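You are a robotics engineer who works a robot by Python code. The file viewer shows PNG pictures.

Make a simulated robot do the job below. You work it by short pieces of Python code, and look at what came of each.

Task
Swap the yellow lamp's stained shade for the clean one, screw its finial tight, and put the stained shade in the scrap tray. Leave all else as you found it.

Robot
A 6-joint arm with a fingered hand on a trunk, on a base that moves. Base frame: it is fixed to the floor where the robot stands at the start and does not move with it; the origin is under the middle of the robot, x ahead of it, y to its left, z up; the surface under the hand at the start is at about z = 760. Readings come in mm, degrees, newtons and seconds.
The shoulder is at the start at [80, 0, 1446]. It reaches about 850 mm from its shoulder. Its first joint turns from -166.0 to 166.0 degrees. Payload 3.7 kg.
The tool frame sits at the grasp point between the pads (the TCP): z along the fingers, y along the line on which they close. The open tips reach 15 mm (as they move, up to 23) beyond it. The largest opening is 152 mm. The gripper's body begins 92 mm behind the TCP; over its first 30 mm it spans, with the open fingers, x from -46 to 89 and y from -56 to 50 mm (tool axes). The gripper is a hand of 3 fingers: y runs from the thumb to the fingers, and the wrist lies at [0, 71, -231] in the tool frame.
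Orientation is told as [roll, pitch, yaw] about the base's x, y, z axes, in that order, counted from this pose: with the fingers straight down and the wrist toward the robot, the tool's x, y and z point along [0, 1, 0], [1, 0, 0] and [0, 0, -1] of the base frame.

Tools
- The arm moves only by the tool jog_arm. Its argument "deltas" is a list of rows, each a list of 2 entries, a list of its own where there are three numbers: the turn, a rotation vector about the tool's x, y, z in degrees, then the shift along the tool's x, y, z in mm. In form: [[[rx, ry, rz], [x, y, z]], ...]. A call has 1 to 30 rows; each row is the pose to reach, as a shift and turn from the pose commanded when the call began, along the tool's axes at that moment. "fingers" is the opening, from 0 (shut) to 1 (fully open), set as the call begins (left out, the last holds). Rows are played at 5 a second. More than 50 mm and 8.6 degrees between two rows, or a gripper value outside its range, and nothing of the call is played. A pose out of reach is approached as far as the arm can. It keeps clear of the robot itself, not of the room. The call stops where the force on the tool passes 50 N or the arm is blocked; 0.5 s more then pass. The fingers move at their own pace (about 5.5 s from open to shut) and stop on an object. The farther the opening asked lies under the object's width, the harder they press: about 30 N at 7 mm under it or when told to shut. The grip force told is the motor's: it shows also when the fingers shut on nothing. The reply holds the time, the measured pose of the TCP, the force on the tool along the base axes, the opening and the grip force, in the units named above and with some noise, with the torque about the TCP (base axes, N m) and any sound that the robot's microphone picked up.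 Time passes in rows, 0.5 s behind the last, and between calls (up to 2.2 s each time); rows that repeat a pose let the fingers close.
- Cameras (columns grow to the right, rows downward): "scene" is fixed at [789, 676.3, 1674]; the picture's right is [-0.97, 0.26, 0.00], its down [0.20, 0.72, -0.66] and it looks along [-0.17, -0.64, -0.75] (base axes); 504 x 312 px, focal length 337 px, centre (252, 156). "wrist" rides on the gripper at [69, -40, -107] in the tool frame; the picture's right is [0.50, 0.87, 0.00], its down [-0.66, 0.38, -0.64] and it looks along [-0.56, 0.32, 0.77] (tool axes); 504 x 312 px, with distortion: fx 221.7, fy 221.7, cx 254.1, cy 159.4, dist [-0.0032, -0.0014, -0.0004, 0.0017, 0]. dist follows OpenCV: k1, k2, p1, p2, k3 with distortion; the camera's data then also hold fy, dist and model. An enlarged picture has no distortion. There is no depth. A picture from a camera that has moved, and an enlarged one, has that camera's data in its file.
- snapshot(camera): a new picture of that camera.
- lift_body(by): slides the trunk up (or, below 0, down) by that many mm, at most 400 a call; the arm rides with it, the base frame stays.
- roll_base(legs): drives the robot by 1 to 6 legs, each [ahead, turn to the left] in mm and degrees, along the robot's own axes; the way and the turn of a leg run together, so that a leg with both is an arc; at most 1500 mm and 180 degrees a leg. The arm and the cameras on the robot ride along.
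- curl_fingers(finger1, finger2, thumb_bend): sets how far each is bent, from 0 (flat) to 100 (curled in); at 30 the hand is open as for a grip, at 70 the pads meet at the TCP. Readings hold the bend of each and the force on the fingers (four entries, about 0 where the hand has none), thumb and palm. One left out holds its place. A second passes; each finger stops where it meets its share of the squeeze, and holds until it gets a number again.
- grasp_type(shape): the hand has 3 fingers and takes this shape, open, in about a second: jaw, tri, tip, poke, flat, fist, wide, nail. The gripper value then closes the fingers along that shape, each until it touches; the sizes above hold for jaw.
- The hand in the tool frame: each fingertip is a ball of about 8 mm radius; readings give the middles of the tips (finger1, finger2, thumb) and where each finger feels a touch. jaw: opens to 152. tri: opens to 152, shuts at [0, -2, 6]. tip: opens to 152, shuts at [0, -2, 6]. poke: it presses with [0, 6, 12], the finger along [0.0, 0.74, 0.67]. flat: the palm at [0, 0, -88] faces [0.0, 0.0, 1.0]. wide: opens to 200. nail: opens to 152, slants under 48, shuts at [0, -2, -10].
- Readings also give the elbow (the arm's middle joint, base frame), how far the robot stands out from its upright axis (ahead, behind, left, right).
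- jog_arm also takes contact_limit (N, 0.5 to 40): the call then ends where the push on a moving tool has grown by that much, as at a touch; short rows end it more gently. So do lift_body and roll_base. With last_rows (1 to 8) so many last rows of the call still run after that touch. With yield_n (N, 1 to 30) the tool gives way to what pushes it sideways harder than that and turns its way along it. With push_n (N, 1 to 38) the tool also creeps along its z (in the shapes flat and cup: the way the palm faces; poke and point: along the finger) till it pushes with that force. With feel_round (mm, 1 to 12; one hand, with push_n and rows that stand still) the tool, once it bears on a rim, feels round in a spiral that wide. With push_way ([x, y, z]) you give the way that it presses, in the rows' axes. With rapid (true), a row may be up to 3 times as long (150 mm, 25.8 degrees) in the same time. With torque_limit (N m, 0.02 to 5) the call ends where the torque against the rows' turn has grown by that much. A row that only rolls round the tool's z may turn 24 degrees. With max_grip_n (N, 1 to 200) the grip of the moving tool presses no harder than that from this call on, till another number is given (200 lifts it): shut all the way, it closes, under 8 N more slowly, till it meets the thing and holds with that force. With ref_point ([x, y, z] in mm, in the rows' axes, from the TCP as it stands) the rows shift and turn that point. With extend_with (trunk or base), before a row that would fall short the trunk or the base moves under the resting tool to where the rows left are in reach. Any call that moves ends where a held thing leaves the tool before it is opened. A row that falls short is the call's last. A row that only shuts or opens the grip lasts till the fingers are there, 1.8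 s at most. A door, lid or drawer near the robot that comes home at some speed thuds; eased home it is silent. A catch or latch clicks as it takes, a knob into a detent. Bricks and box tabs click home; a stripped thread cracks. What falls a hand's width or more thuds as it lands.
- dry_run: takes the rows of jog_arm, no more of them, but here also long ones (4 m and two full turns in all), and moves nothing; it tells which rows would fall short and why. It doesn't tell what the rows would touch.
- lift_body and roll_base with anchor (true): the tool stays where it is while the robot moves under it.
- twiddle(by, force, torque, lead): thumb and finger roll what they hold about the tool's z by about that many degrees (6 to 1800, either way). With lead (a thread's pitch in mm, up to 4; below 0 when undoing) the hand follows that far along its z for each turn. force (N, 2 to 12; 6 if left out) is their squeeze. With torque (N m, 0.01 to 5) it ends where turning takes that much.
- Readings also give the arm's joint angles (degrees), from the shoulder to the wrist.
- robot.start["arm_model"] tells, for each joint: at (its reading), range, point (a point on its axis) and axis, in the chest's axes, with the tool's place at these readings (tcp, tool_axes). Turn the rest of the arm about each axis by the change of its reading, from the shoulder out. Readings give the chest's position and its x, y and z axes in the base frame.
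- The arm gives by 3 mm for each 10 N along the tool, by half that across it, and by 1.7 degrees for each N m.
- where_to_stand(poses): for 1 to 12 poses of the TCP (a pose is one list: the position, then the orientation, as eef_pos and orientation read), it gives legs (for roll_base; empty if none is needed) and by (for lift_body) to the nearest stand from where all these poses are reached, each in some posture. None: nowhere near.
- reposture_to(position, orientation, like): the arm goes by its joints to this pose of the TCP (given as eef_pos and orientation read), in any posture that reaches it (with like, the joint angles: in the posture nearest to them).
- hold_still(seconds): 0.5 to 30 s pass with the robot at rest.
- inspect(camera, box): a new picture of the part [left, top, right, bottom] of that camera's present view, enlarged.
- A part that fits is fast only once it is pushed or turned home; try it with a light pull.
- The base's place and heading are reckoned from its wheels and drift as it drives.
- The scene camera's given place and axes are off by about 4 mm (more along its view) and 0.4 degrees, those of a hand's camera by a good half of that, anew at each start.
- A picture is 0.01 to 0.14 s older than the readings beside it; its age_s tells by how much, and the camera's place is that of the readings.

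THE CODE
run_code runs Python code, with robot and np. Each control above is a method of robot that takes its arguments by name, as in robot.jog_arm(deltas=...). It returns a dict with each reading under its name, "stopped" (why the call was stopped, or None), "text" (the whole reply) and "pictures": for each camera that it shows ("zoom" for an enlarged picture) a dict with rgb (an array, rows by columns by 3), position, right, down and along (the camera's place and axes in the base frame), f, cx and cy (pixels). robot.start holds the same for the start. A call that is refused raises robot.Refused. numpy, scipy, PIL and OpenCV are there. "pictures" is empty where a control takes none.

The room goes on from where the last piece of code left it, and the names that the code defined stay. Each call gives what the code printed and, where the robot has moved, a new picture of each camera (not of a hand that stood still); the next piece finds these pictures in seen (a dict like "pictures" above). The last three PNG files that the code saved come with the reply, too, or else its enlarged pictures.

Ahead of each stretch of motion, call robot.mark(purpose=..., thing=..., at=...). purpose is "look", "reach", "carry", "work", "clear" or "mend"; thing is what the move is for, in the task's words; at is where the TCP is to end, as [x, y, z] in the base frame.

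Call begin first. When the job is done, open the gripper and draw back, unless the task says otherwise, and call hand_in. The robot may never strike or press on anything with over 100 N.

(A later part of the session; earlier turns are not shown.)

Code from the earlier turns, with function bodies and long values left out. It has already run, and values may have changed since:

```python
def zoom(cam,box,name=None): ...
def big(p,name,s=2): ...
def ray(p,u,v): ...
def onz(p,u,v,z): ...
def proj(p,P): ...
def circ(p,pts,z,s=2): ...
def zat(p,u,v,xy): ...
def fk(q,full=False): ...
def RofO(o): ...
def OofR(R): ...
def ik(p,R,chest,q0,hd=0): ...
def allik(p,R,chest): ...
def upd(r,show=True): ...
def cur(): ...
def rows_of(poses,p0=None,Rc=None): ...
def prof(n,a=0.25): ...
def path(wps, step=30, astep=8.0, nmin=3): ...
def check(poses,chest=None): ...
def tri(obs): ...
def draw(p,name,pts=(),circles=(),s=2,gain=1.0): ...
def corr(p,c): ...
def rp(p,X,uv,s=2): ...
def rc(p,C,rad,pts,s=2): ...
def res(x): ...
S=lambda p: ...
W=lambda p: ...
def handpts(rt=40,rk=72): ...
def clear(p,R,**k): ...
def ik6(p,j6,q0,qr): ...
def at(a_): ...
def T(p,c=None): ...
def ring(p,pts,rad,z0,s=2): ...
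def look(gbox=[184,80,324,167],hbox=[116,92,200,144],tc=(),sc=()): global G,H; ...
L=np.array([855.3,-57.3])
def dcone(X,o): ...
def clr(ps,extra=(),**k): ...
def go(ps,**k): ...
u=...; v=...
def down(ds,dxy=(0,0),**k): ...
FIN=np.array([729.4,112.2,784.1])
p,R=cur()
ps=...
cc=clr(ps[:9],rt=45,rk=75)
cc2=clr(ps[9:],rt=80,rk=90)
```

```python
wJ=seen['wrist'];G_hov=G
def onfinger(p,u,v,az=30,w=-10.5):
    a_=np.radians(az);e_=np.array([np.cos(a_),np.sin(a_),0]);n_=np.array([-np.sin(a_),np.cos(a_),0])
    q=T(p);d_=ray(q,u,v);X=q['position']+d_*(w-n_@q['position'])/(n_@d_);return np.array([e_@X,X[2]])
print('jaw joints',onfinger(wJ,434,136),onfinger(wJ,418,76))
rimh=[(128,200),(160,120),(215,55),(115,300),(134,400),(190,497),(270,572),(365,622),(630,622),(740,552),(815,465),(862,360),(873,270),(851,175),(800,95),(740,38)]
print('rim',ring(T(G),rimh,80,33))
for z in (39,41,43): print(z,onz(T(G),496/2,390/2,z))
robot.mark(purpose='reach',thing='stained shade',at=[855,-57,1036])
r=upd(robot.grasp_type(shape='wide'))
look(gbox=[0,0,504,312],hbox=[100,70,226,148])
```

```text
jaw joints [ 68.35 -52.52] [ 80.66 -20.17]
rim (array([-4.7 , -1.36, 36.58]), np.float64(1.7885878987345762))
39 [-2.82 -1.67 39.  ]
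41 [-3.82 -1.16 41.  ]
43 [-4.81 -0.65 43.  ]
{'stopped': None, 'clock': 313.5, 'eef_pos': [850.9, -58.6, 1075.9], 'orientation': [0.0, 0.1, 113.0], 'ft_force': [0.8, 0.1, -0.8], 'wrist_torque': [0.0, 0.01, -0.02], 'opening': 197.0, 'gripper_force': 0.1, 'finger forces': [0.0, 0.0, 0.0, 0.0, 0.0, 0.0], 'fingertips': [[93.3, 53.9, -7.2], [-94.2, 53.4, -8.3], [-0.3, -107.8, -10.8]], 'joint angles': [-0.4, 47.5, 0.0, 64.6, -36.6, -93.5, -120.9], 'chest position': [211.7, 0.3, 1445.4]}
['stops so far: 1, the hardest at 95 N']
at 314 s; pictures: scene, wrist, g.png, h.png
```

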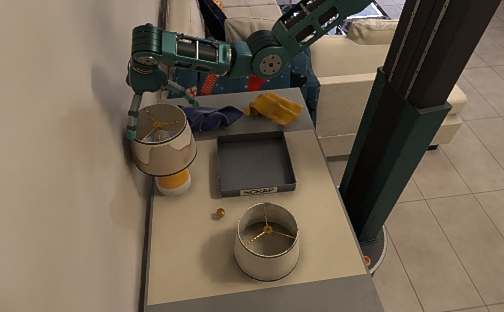

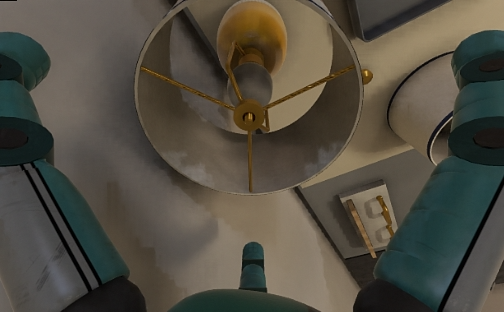

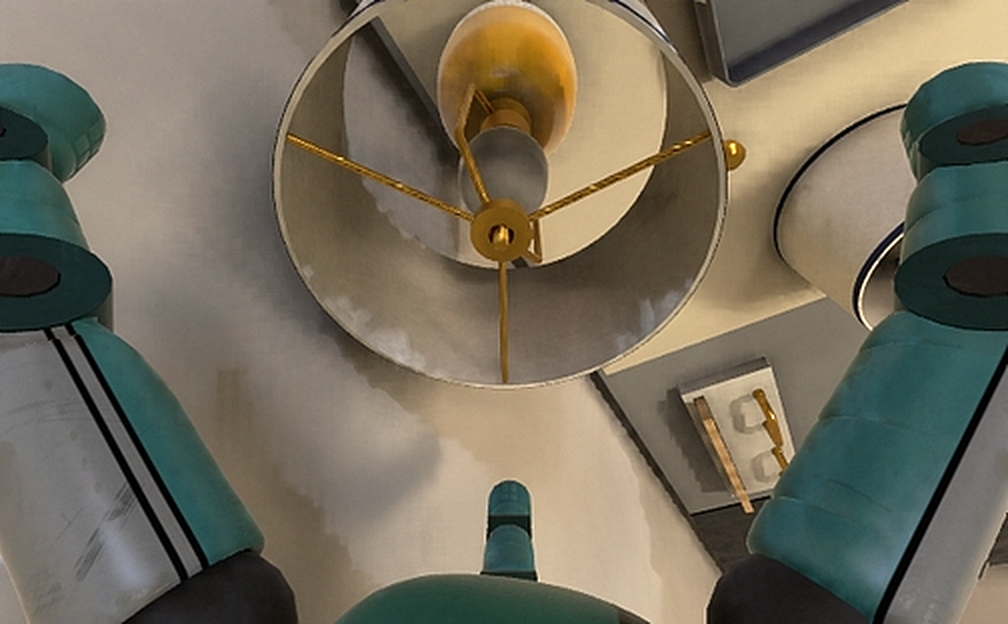

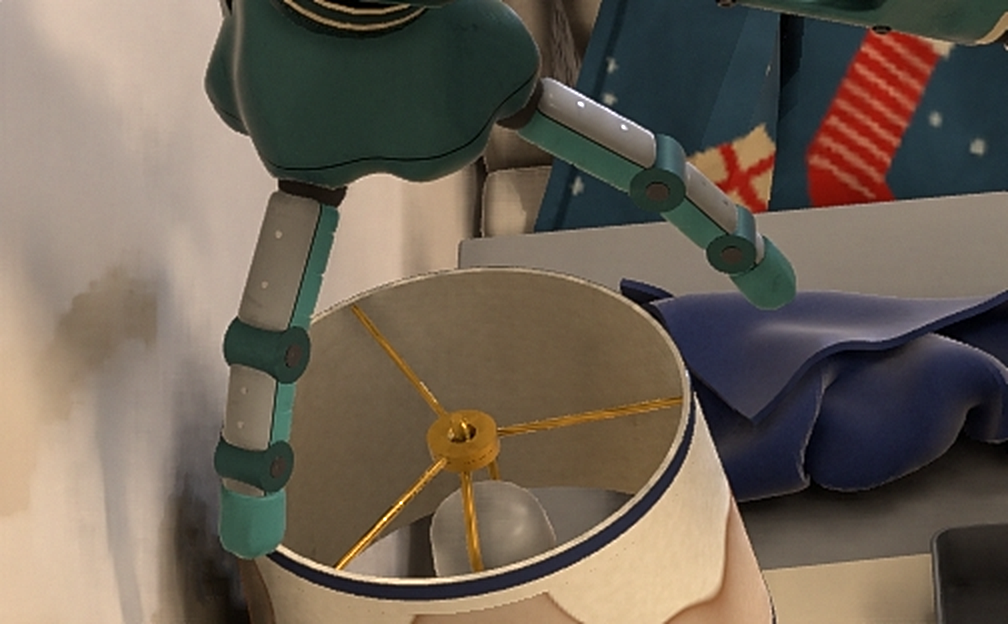

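```python
p,R=cur()
ps=path([[854.5,-58,1055,113],[855,-58,1033,113]],step=16)
go(ps,fingers=0.89)
look(gbox=[0,0,504,312],hbox=[100,80,226,158])
```

```text
{'stopped': None, 'clock': 314.8, 'eef_pos': [854.8, -57.0, 1033.0], 'orientation': [0.0, 0.0, 113.1], 'ft_force': [-0.1, -1.0, 0.0], 'wrist_torque': [-0.02, -0.01, 0.04], 'opening': 175.3, 'gripper_force': 0.0, 'finger forces': [0.0, 0.0, 0.1, 0.0, 0.0, 0.0], 'fingertips': [[76.7, 45.2, 2.6], [-77.0, 44.9, 2.2], [0.5, -91.6, 0.7]], 'joint angles': [-0.5, 46.8, 0.0, 56.3, -36.6, -86.3, -115.5], 'chest position': [211.6, 0.5, 1445.4]}
["joints allow a turn about the tool's z of: [30.0, -50.0]", 'stops so far: 1, the hardest at 95 N']
at 315 s; pictures: scene, wrist, g.png, h.png
```

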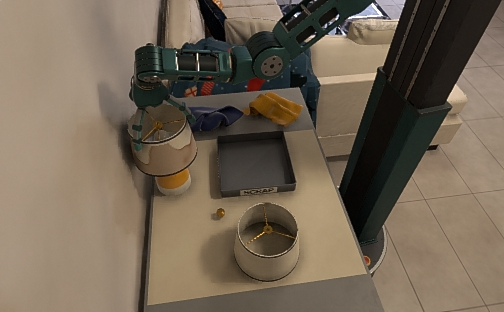

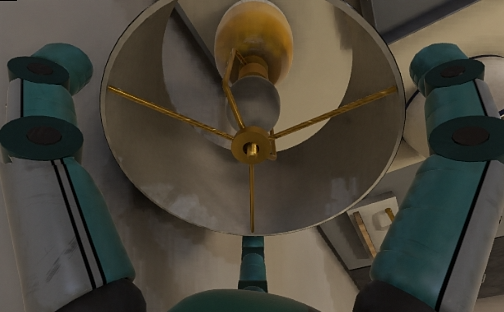

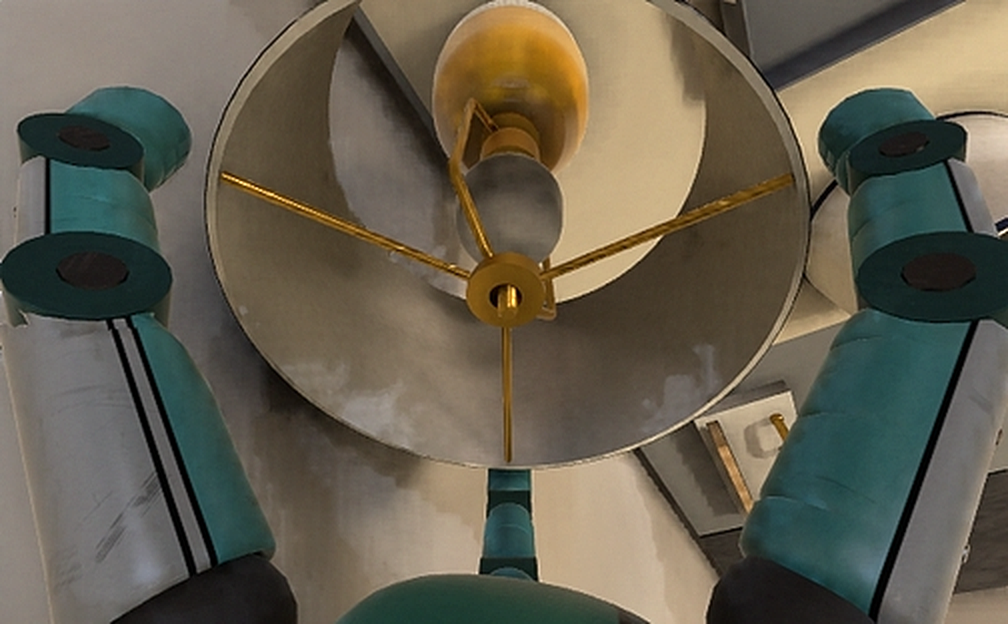

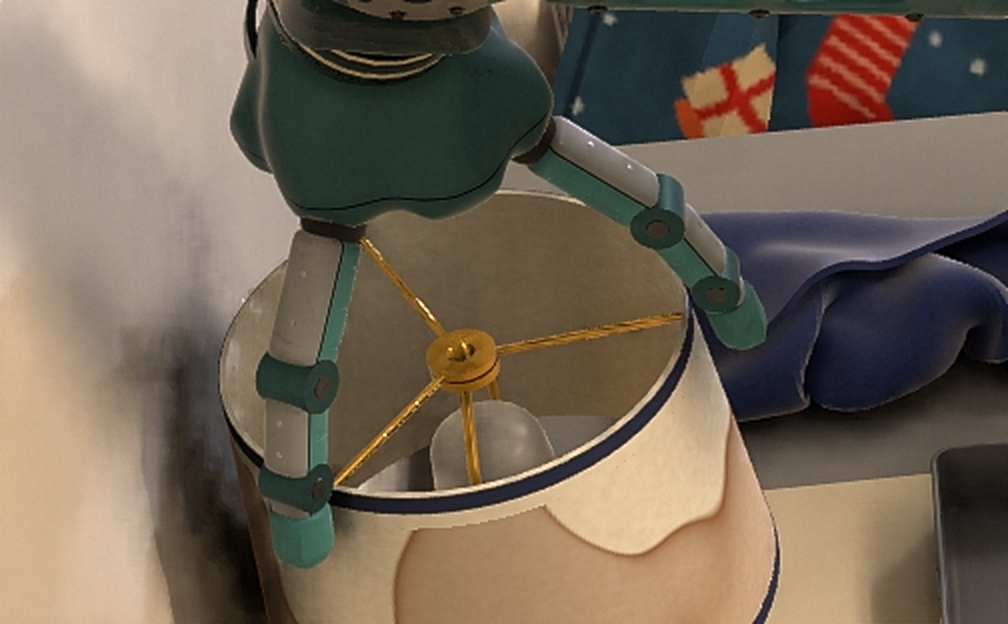

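```python
Z=[[0,0,0],[0,0,0]]
r=upd(robot.jog_arm(deltas=[Z]*3,fingers=0.7,max_grip_n=7))
look(gbox=[92,0,416,240],hbox=[100,80,226,158])
```

```text
{'stopped': None, 'clock': 316.3, 'eef_pos': [854.4, -56.9, 1033.4], 'orientation': [0.0, 0.1, 113.1], 'ft_force': [-0.4, 0.8, 0.5], 'wrist_torque': [-0.03, 0.01, -0.04], 'opening': 159.7, 'gripper_force': 6.6, 'finger forces': [6.4, 7.1, 0.0, 0.0, 4.8, 0.1], 'fingertips': [[75.1, 42.2, 4.1], [-74.6, 44.4, 4.8], [0.5, -87.7, 3.7]], 'joint angles': [-0.5, 46.7, 0.0, 56.5, -36.6, -86.4, -115.6], 'chest position': [211.2, 0.6, 1445.4]}
['mean force: [-0.54, 0.04, 0.61]', 'touch: [[70.2, 39.1, -0.8], [-69.2, 40.0, -5.1], [-1.4, -81.4, -2.6]]', "joints allow a turn about the tool's z of: [30.0, -50.0]", 'stops so far: 1, the hardest at 95 N']
at 316 s; pictures: scene, wrist, g.png, h.png
```

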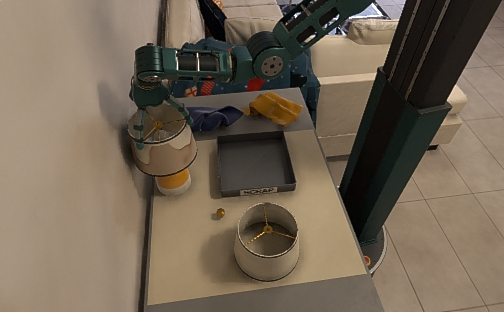

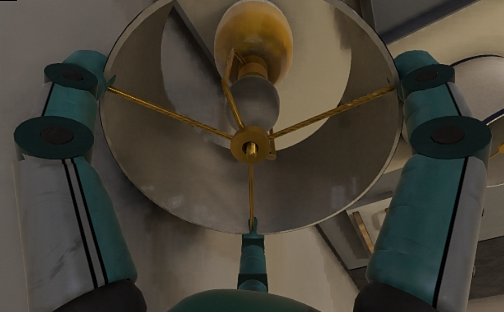

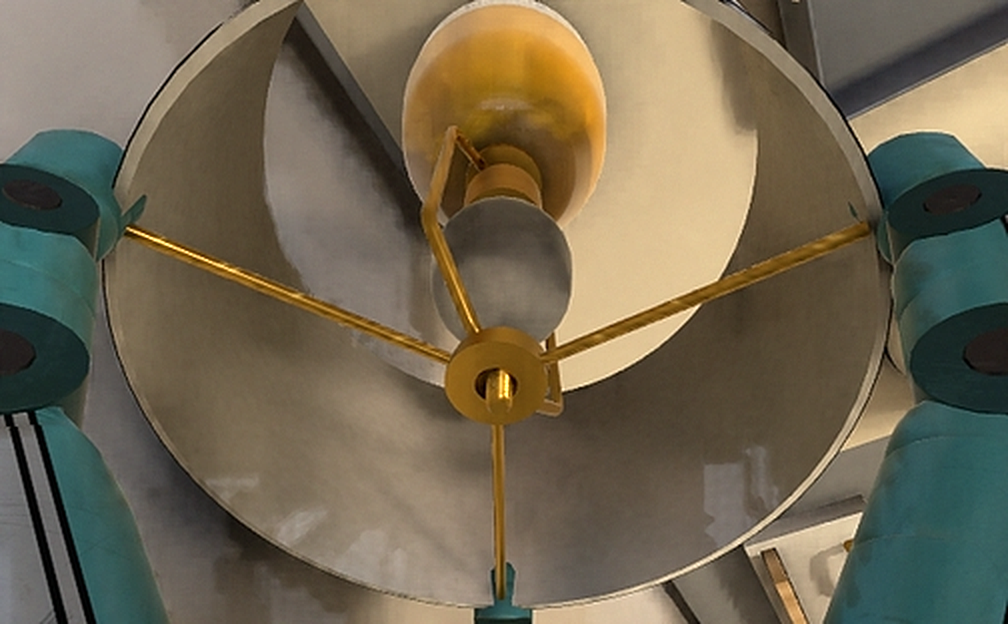

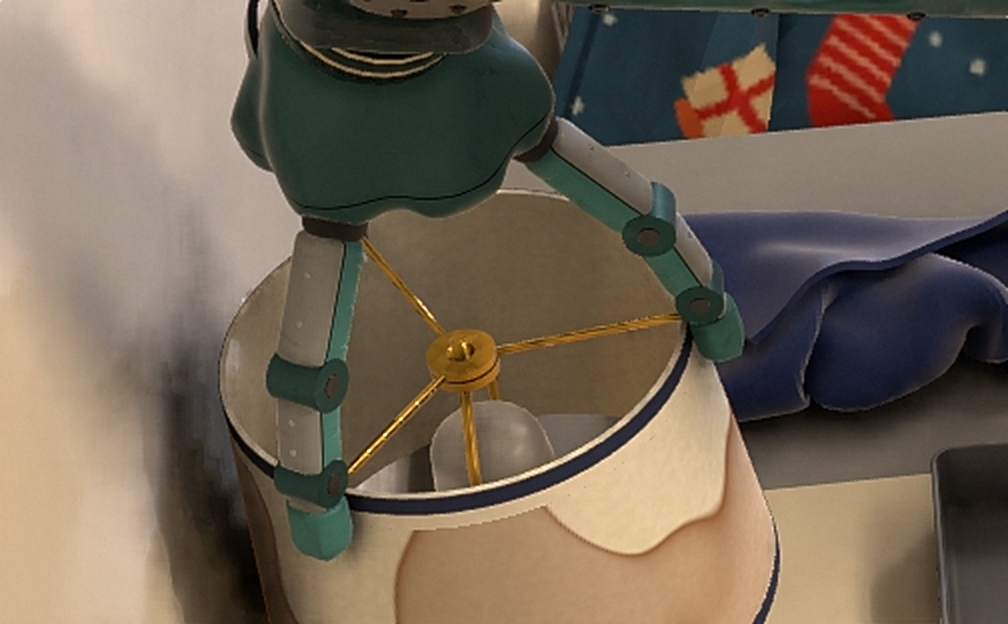

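```python
G_seat=G
tz=zoom('scene',[195,120,315,200]);draw(S(tz),'st.png',gain=1.6)
robot.mark(purpose='carry',thing='stained shade',at=[572,-64,880])
r=down([-3,-7,-12,-17,-22],contact_limit=5)
look(gbox=[92,0,416,240],hbox=[100,80,226,158])
```

```text
{'stopped': None, 'clock': 317.7, 'eef_pos': [855.7, -57.3, 1055.7], 'orientation': [0.0, 0.1, 113.0], 'ft_force': [0.8, 0.4, -0.6], 'wrist_torque': [-0.03, -0.02, -0.03], 'opening': 158.7, 'gripper_force': 7.1, 'finger forces': [6.3, 7.2, 0.1, 0.1, 5.4, 0.0], 'fingertips': [[75.1, 43.2, 5.1], [-74.6, 44.4, 4.8], [0.5, -87.7, 3.7]], 'joint angles': [-0.5, 47.5, 0.0, 59.8, -36.5, -89.7, -118.0], 'chest position': [211.9, 0.4, 1445.4]}
['touch: [[69.2, 39.2, 1.1], [-69.9, 40.1, -3.8], [-0.3, -80.9, -1.8]]', "joints allow a turn about the tool's z of: [40.0, -50.0]", 'stops so far: 1, the hardest at 95 N']
at 318 s; pictures: scene, wrist, st.png, g.png, h.png
```

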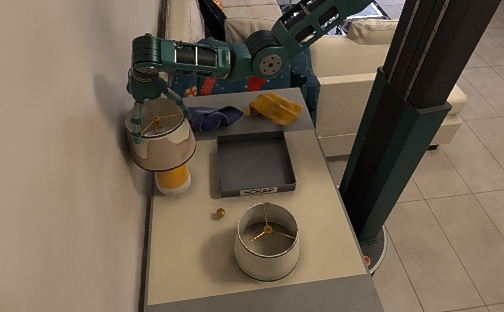

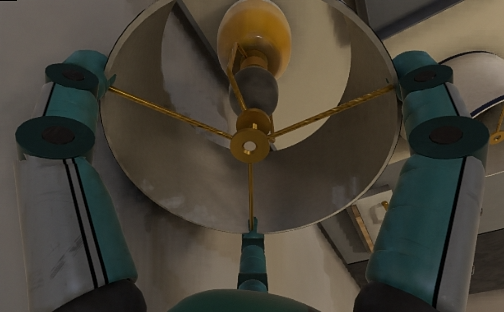

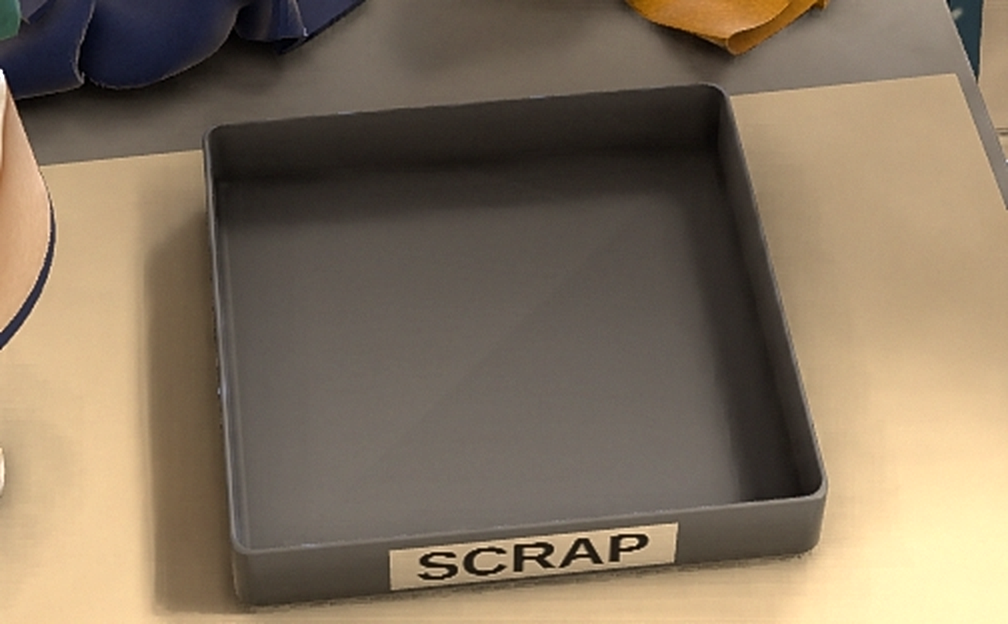

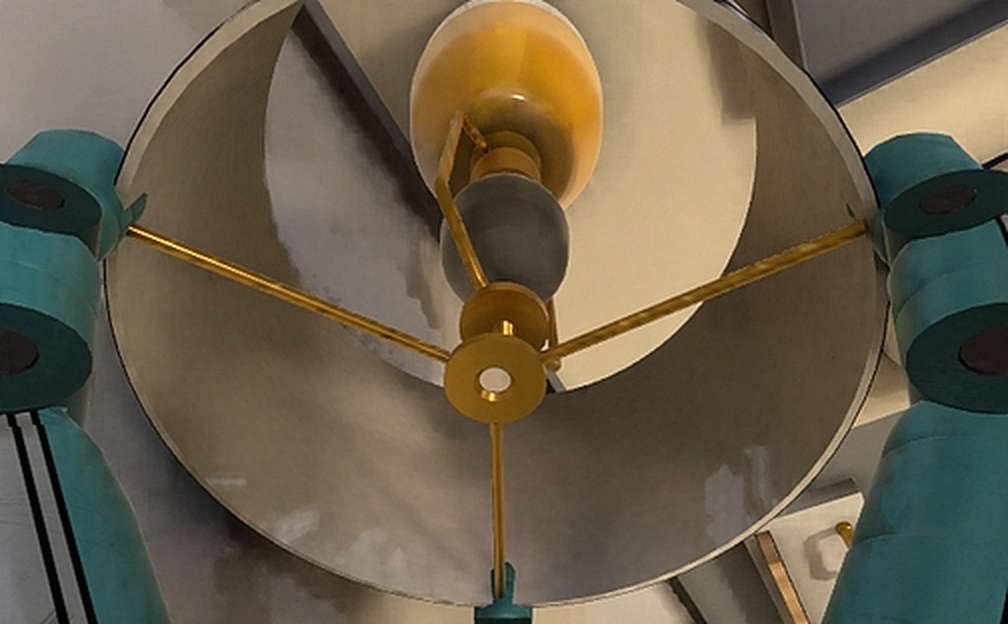

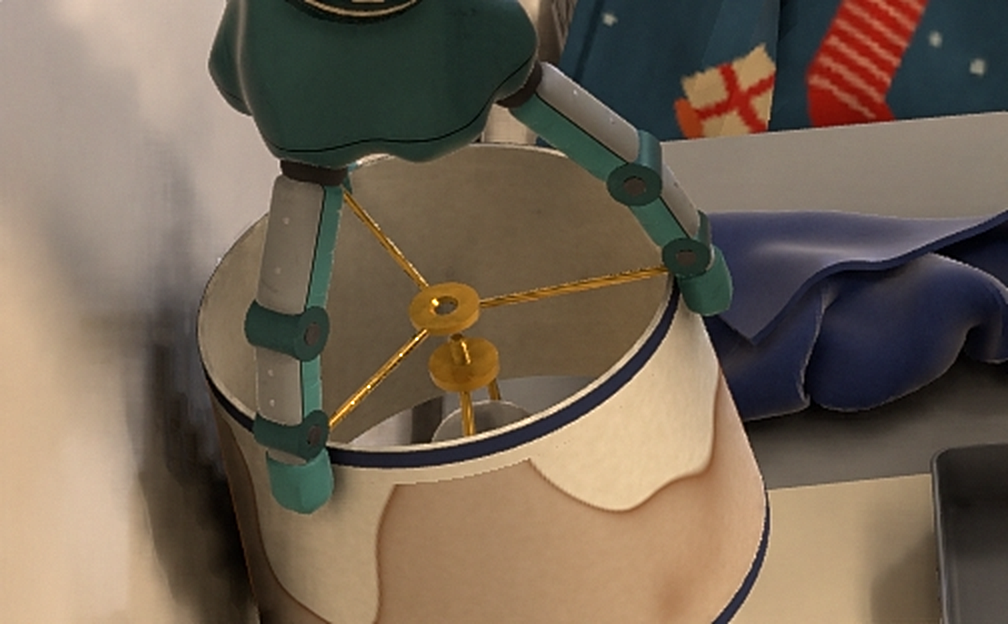

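```python
G_ref=zoom('wrist',[210,105,294,170]);H_ref=zoom('scene',[116,98,200,150])
TC=np.array([onz(S(tz),u_/2,v_/2,797) for u_,v_ in [(202,127),(727,81),(830,501),(230,555)]]);print(TC,TC.mean(0))
tc=TC.mean(0)
ps=path([[843,-56,1105,115],[822,-55,1165,124],[785,-55,1177,135],[738,-57,1165,143],[660,-60,1060,143],[tc[0]+12,tc[1],965,140],[tc[0],tc[1],900,140]],step=32,astep=6)
print(len(ps));check(ps)
```

```text
[[ 678.96 -203.93  797.  ]
 [ 429.56 -168.41  797.  ]
 [ 468.84   80.16  797.  ]
 [ 716.11   41.47  797.  ]] [573.36 -62.68 797.  ]
23
[ 855.11  -57.22 1058.4 ] 113 [  -0.92   47.67    0.     60.28  -36.53  -90.31 -118.25] 0.0
[ 853.25  -56.98 1066.49] 113 [  -0.94   47.59    0.     62.24  -36.52  -91.76 -119.44] 0.0
[ 849.94  -56.6  1079.92] 114 [  -0.97   47.48    0.     65.48  -36.47  -94.03 -121.63] 0.0
[ 844.86  -56.14 1098.6 ] 115 [  -0.97   47.41    0.     69.86  -36.36  -96.97 -124.95] 0.0
[ 838.31  -55.66 1122.62] 117 [  -0.93   47.62    0.     75.05  -36.07 -100.31 -129.57] 0.0
[ 829.89  -55.15 1151.67] 121 [  -0.73   48.09    0.     81.2   -34.98 -103.7  -136.36] 0.0
[ 814.89  -55.   1169.54] 127 [  -0.3    46.83    0.     88.78  -32.67 -106.34 -144.04] 0.0
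[ 795.16  -55.   1176.17] 132 [   0.28   44.29    0.     96.63  -29.81 -108.61 -150.82] 0.0
[ 769.47  -55.43 1175.03] 138 [   1.08   40.56    0.    105.18  -26.48 -110.95 -157.02] 0.0
[ 739.53  -56.94 1165.68] 143 [   2.03   35.76    0.    113.56  -23.54 -112.96 -161.52] 0.0
[ 714.75  -57.92 1146.22] 143 [   2.33   30.52    0.    118.9   -23.35 -112.98 -161.73] 0.0
[ 696.61  -58.63 1120.12] 143 [   2.57   25.      0.    121.77  -22.77 -110.49 -160.74] 0.0
[ 680.76  -59.23 1092.54] 143 [   2.8    19.52    0.    123.37  -22.12 -106.85 -159.31] 0.0
[ 664.02  -59.85 1065.5 ] 143 [   3.07   14.06    0.    124.54  -21.54 -102.8  -157.82] 0.0
[ 643.7   -60.63 1041.06] 143 [   3.37    8.49    0.    126.03  -21.26  -99.01 -156.29] 0.0
[ 621.62  -61.52 1018.17] 142 [   3.63    2.94    0.    127.29  -21.48  -95.21 -154.22] 0.0
[600.82 -62.3  994.13] 141 [   3.86   -2.41    0.    127.47  -21.89  -90.65 -151.67] 0.0
[586.25 -62.67 967.74] 140 [   4.04   -6.72    0.    125.62  -22.21  -85.08 -149.03] 0.0
[579.56 -62.68 943.75] 140 [   4.16   -9.2     0.    122.49  -22.43  -79.85 -146.97] 0.0
[575.74 -62.68 924.77] 140 [   4.23  -10.63    0.    119.54  -22.75  -75.79 -145.32] 0.0
[574.01 -62.68 911.05] 140 [   4.26  -11.32    0.    117.14  -23.07  -72.92 -144.09] 0.0
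[573.46 -62.68 902.77] 140 [   4.28  -11.59    0.    115.56  -23.3   -71.22 -143.34] 0.0
[573.36 -62.68 900.  ] 140 [   4.28  -11.66    0.    115.02  -23.38  -70.65 -143.09] 0.0
at 318 s; pictures: 112_zoom.png, 113_zoom.png
```

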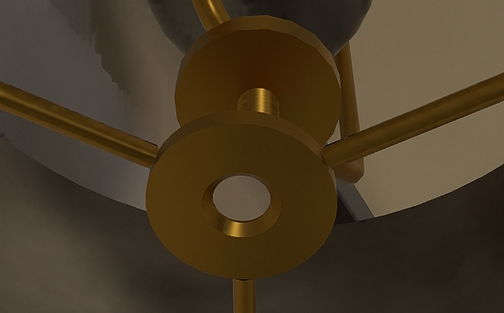

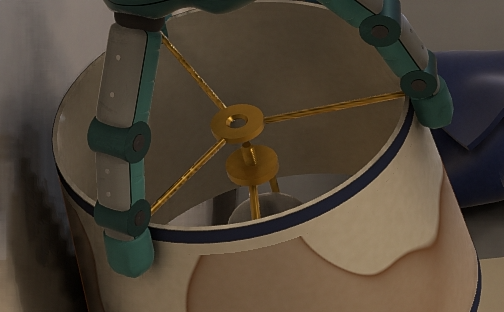

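```python
r=go(ps)
look(gbox=[0,0,504,312],hbox=[185,110,335,203])
```

```text
{'stopped': None, 'clock': 322.8, 'eef_pos': [572.3, -61.0, 898.6], 'orientation': [-0.1, 0.0, 139.5], 'ft_force': [0.3, -0.4, -2.0], 'wrist_torque': [0.01, 0.01, -0.01], 'opening': 157.5, 'gripper_force': 6.9, 'finger forces': [6.2, 7.4, 0.1, 0.1, 5.4, 0.0], 'fingertips': [[75.1, 43.2, 5.1], [-75.5, 44.7, 4.8], [0.5, -87.7, 3.7]], 'joint angles': [4.5, -11.9, 0.0, 114.7, -23.6, -70.3, -142.4], 'chest position': [211.7, 0.2, 1445.4]}
['touch: [[68.3, 38.8, 1.2], [-69.9, 39.2, -3.9], [-0.6, -81.0, -1.6]]', "joints allow a turn about the tool's z of: [70.0, -20.0]", 'stops so far: 1, the hardest at 95 N']
at 323 s; pictures: scene, wrist, g.png, h.png
```

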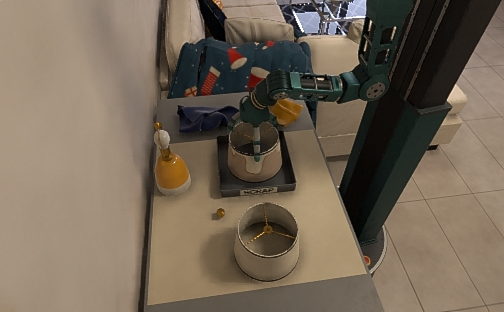

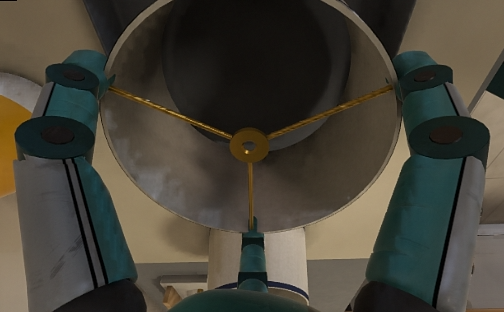

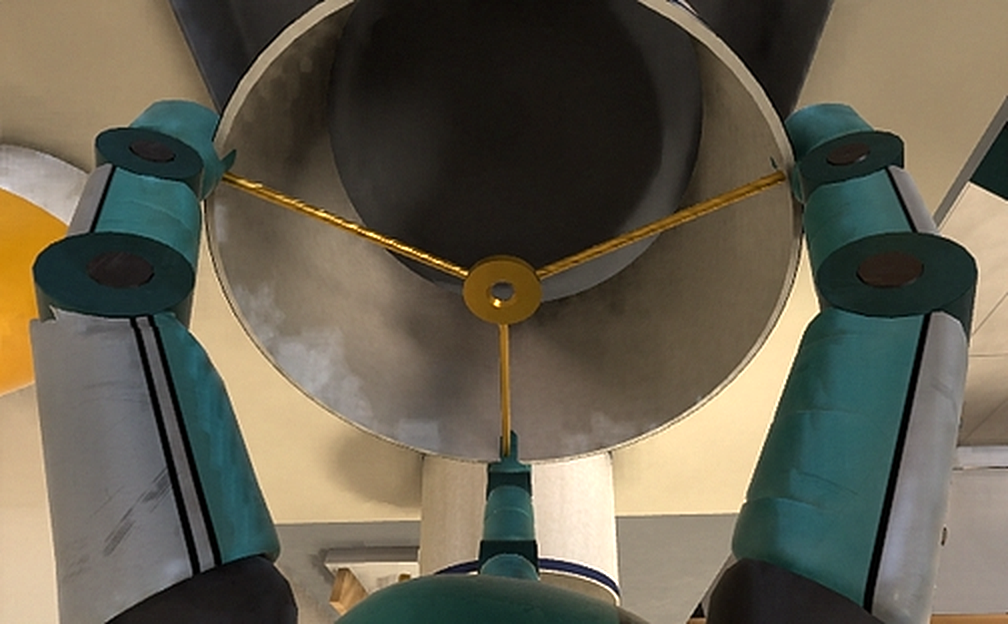

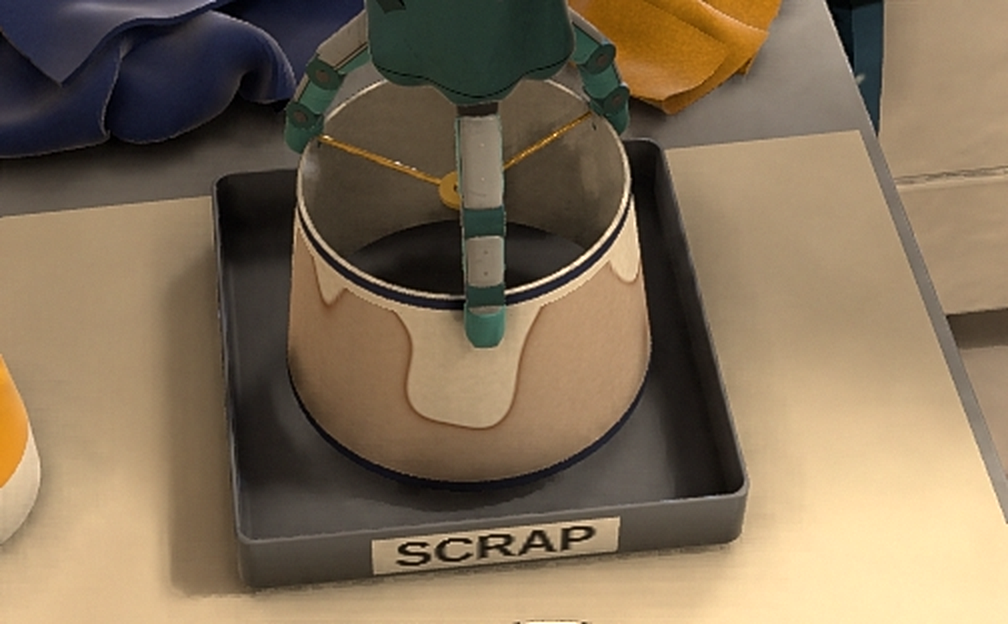

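```python
r=down([5,9,12]+list(np.arange(13.5,28,1.3)),contact_limit=3)
lz=zoom('scene',[116,104,200,156]);draw(S(lz),'st.png',[[*L,1042]],[([*L,1030.5],13)],gain=1.5)
look(gbox=[0,0,504,312],hbox=[185,110,335,203])
```

```text
{'stopped': "stopped in row 8: the force on the tool changed by as much as was asked; the commanded pose now lies on the row's line, as far along as the tool got", 'clock': 324.8, 'eef_pos': [572.5, -61.2, 884.1], 'orientation': [-0.1, 0.1, 139.5], 'ft_force': [-0.3, 0.0, 0.4], 'wrist_torque': [-0.06, -0.04, -0.03], 'opening': 155.6, 'gripper_force': 6.7, 'finger forces': [6.4, 7.4, 0.0, 0.0, 5.1, 0.0], 'fingertips': [[75.1, 43.2, 5.1], [-74.6, 43.8, 5.4], [0.5, -87.7, 3.7]], 'joint angles': [4.3, -12.1, 0.0, 111.9, -24.3, -67.5, -140.9], 'chest position': [211.7, 0.1, 1445.3]}
['touch: [[69.4, 38.1, -1.5], [-70.1, 39.0, -4.1], [-1.4, -81.8, -2.2]]', "joints allow a turn about the tool's z of: [70.0, -20.0]", 'stops so far: 1, the hardest at 95 N', "stopped in row 8: the force on the tool changed by as much as was asked; the commanded pose now lies on the row's line, as far along as the tool got"]
at 325 s; pictures: scene, wrist, st.png, g.png, h.png
```

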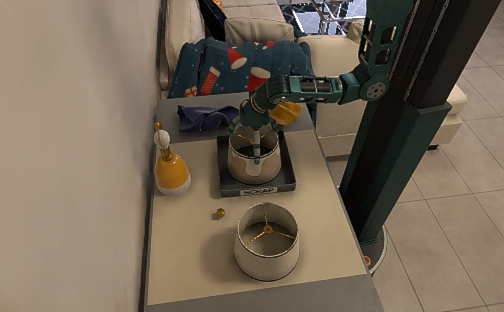

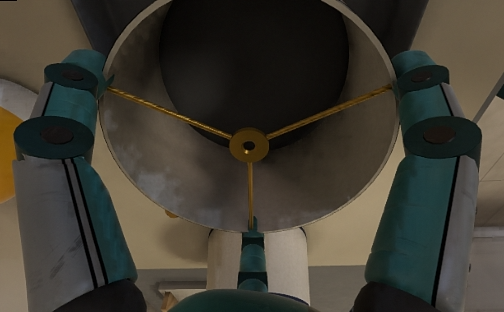

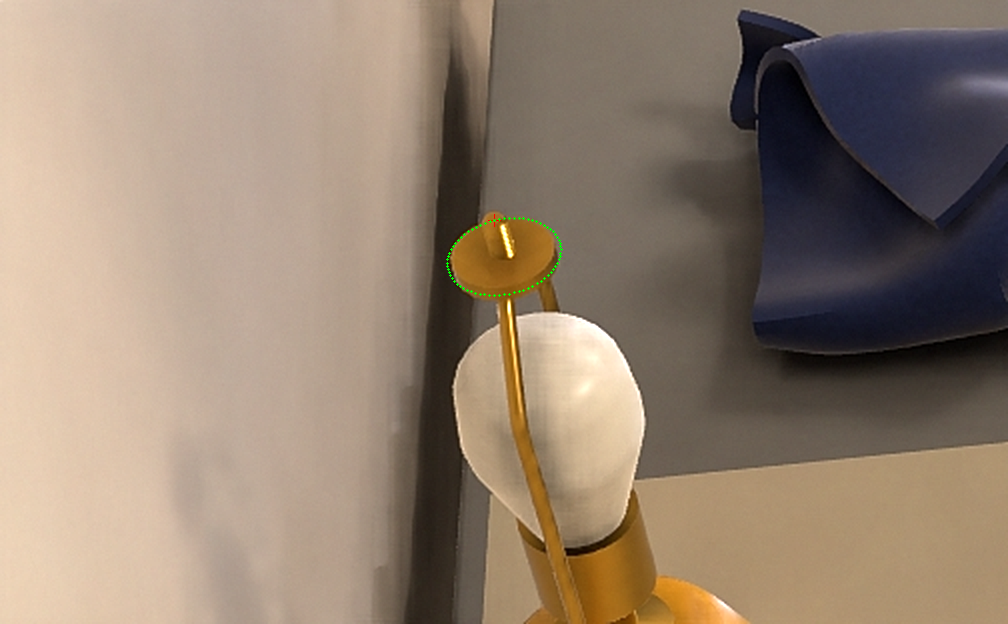

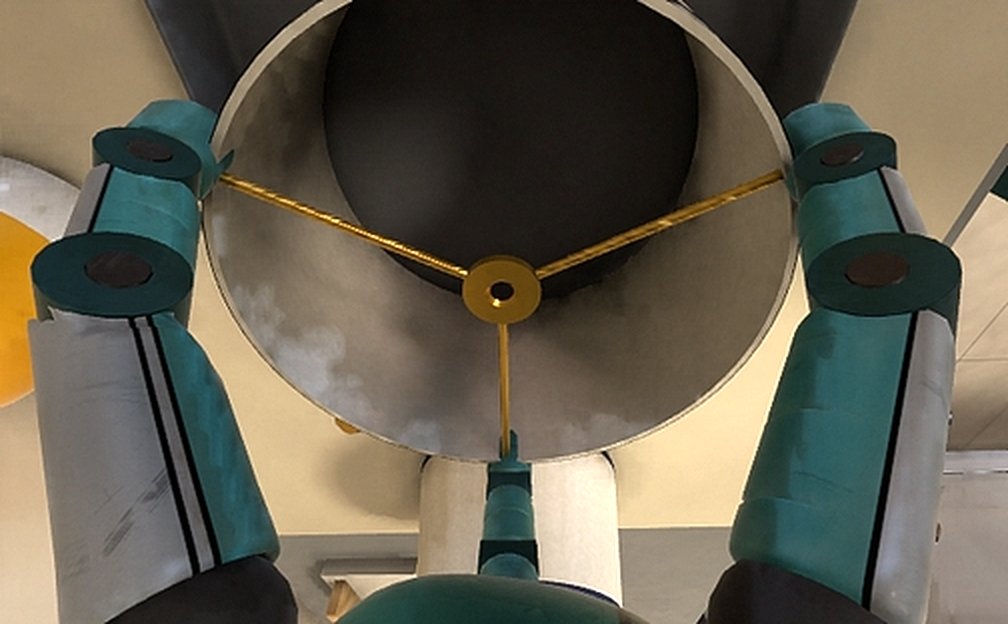

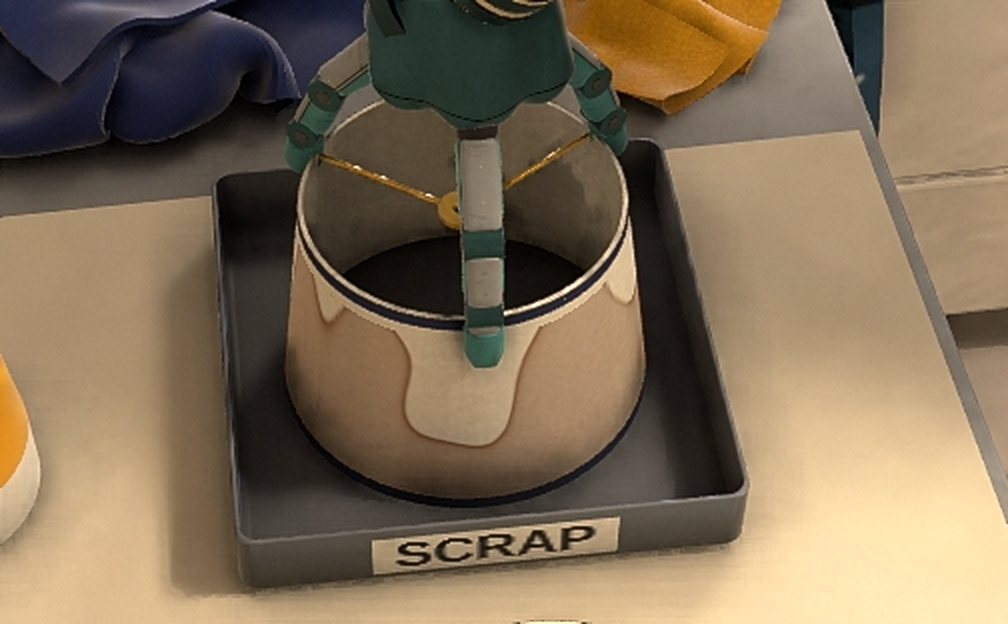

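```python
p,R=cur()
robot.mark(purpose='clear',thing='stained shade',at=[624,257,915])
ps=[(p,R)]*4+path([[573,-61,915,140],[585,0,950,145],[615,190,945,160],[624,257,915,165]],step=36)
go(ps,fingers=1.0)
look(gbox=[92,0,416,200],hbox=[205,190,331,290])
G_ch=zoom('wrist',[210,90,294,155]);draw(T(G_ch),'st.png',gain=1.7)
```

```text
{'stopped': None, 'clock': 330.1, 'eef_pos': [623.4, 256.6, 915.9], 'orientation': [-0.1, 0.2, 165.3], 'ft_force': [0.8, 0.7, -0.1], 'wrist_torque': [0.02, 0.0, 0.01], 'opening': 198.1, 'gripper_force': 0.1, 'finger forces': [0.1, 0.0, 0.0, 0.1, 0.1, 0.0], 'fingertips': [[95.0, 55.9, -9.1], [-95.0, 54.2, -8.6], [-0.6, -109.7, -10.3]], 'joint angles': [-46.0, 13.8, 0.0, 89.1, -34.6, -82.2, -120.6], 'chest position': [211.7, 0.4, 1445.4]}
["joints allow a turn about the tool's z of: [60.0, -40.0]", 'stops so far: 1, the hardest at 95 N']
at 330 s; pictures: scene, wrist, g.png, h.png, st.png
```

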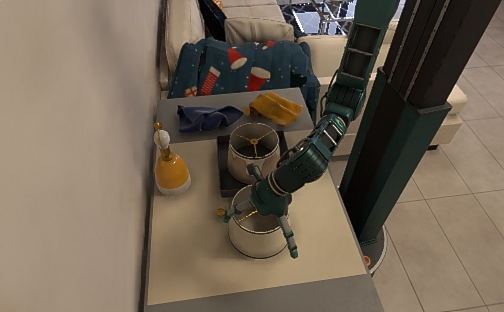

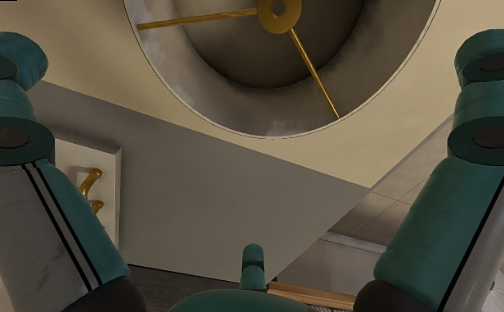

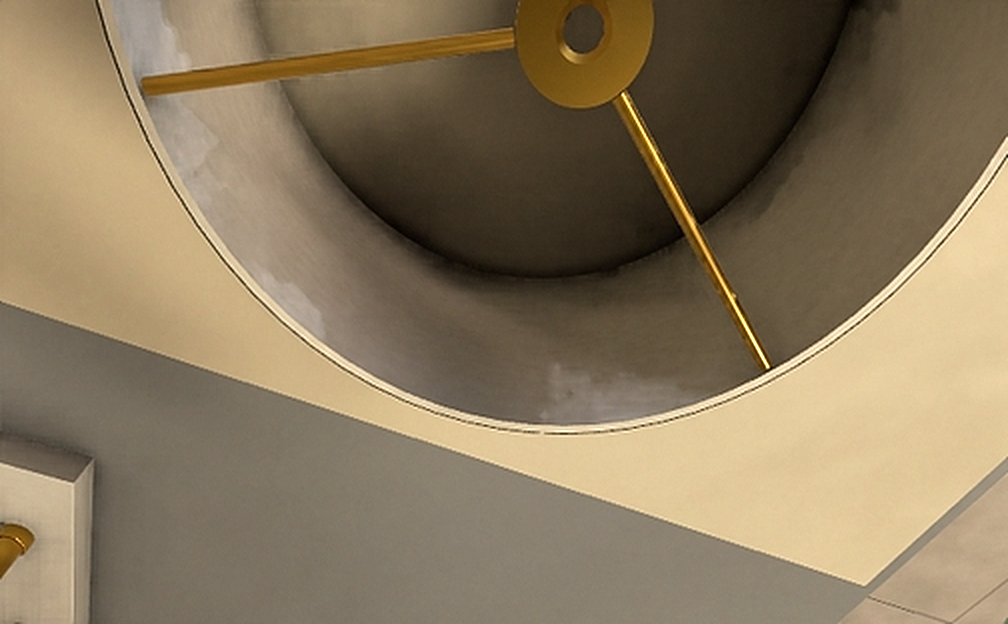

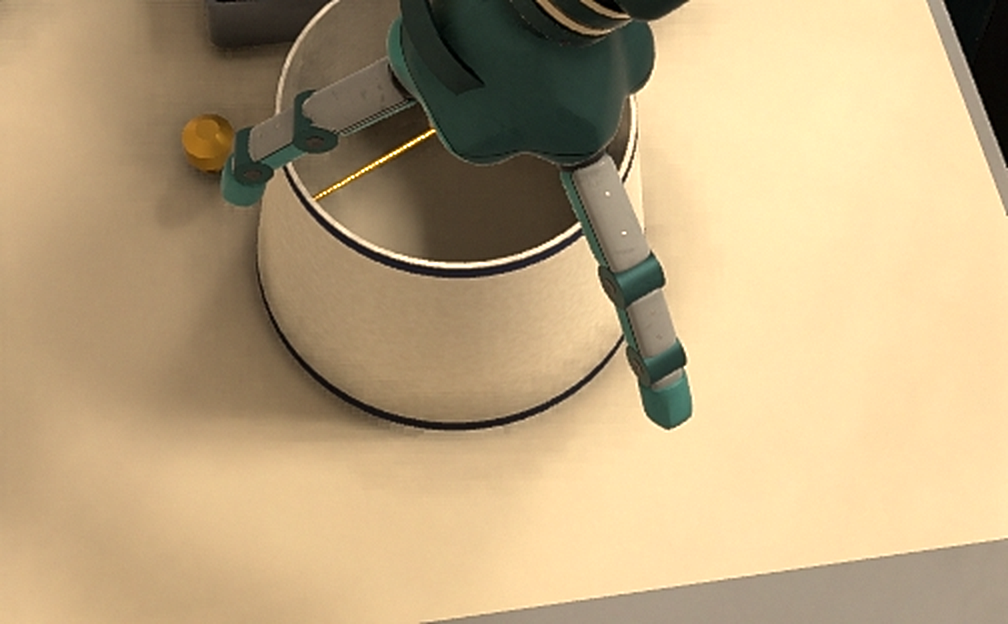

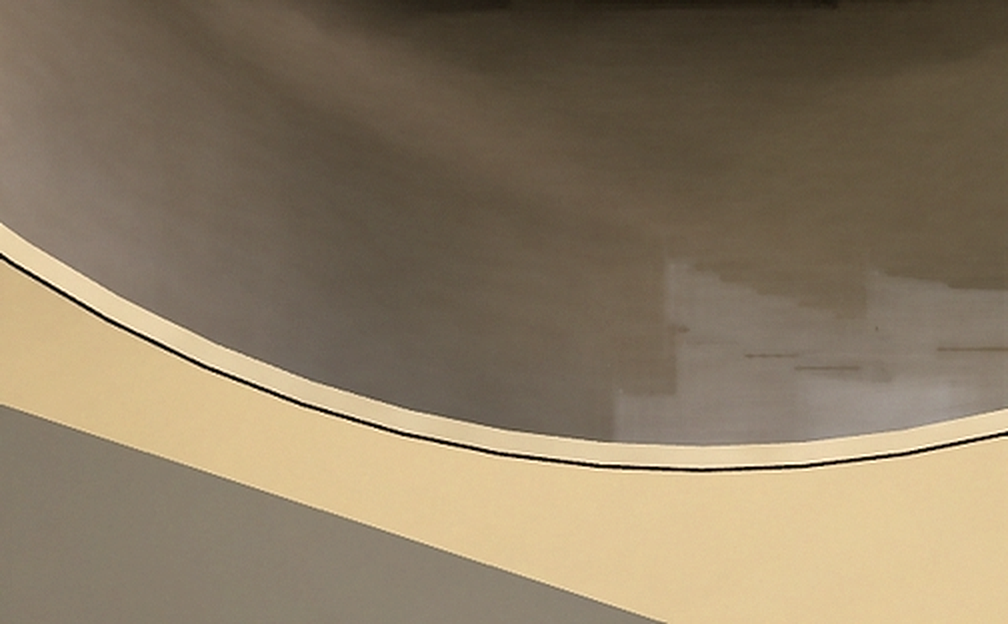

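```python
p,R=cur()
rimn=[(97,0),(122,80),(170,190),(240,290),(330,368),(430,417),(550,434),(660,420),(780,372),(880,298),(950,230),(1005,155)]
C_,e_=ring(T(G),rimn,80,31);print('rim',C_,e_,p+R@C_)
for z in (37,39,41): X=onz(T(G),585/2,28/2,z);print(z,X,p+R@X)
n1=zoom('scene',[190,115,330,265]);draw(S(n1),'n1.png',gain=1.5)
n2=zoom('scene',[205,190,331,290]);print(np.abs(n2['rgb'].astype(float)-H['rgb']).mean())
print('scene rim',circ(S(H),[(275,110),(283,165),(315,218),(370,254),(450,270),(530,257),(580,228),(634,150),(290,50),(330,3)],889))
n3=zoom('scene',[116,104,200,156]);draw(S(n3),'n3.png',[[*L,1042]],[([*L,1030.5],13)],gain=1.5)
```

```text
rim [ 62.68 -20.32  30.19] 0.9096163061910403 [627.26 190.84 885.68]
37 [ 64.31 -20.23  37.  ] [626.79 189.29 878.86]
39 [ 64.23 -19.96  39.  ] [626.56 189.44 876.86]
41 [ 64.16 -19.7   41.  ] [626.33 189.58 874.86]
0.8376301553384887
scene rim (array([627.24, 189.84,  80.01]), np.float64(1.2788537771629649))
at 330 s; pictures: n1.png, n3.png
```

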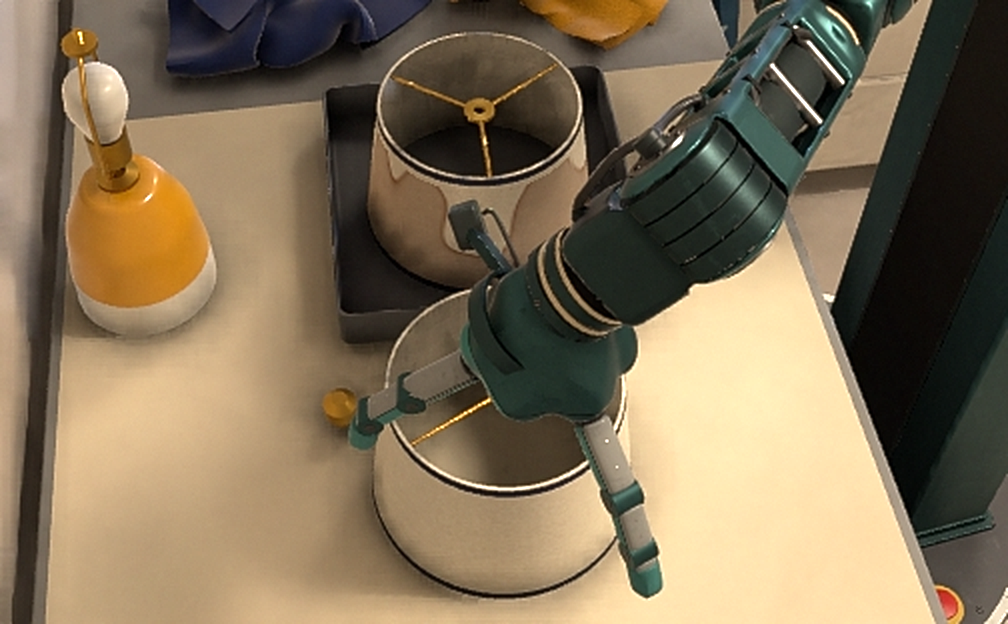

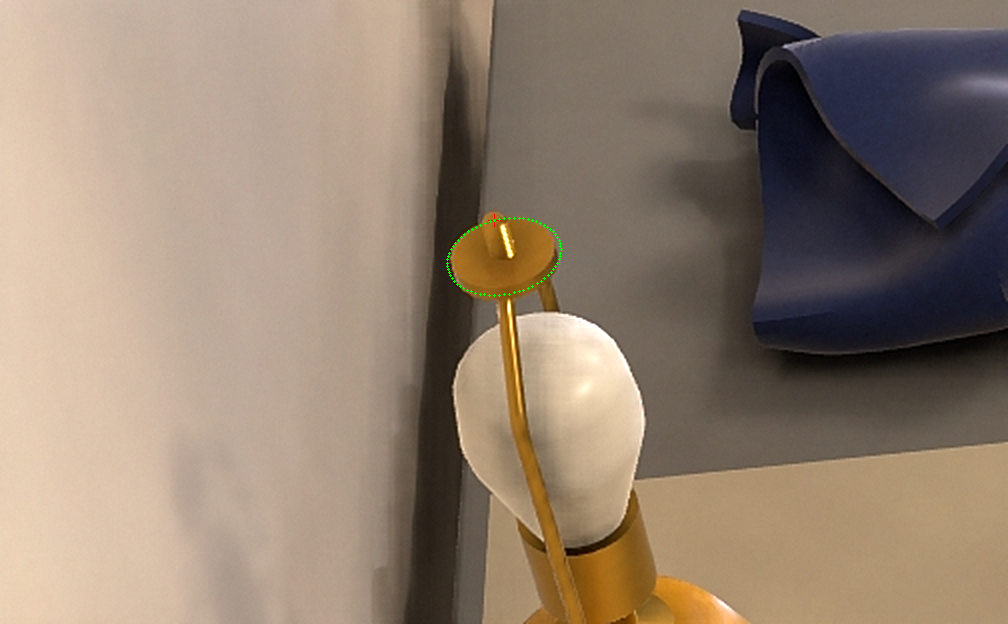

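```python
robot.mark(purpose='reach',thing='clean shade',at=[627,190,876])
ps=path([[626.5,200,906,162],[627,190,892,160]],step=24)
go(ps)
look(gbox=[92,0,416,240],hbox=[195,170,321,270])
```

```text
{'stopped': None, 'clock': 331.5, 'eef_pos': [625.8, 191.4, 890.4], 'orientation': [-0.3, -0.5, 159.9], 'ft_force': [-0.5, -0.9, 0.2], 'wrist_torque': [0.01, -0.01, -0.02], 'opening': 198.1, 'gripper_force': 0.1, 'finger forces': [0.0, 0.0, 0.1, 0.0, 0.0, 0.0], 'fingertips': [[95.0, 55.9, -9.1], [-95.0, 54.2, -8.6], [-0.6, -109.7, -10.3]], 'joint angles': [-38.0, 7.4, 0.0, 92.4, -33.3, -78.4, -121.1], 'chest position': [211.7, 0.3, 1445.4]}
["joints allow a turn about the tool's z of: [60.0, -40.0]", 'stops so far: 1, the hardest at 95 N']
at 332 s; pictures: scene, wrist, g.png, h.png
```

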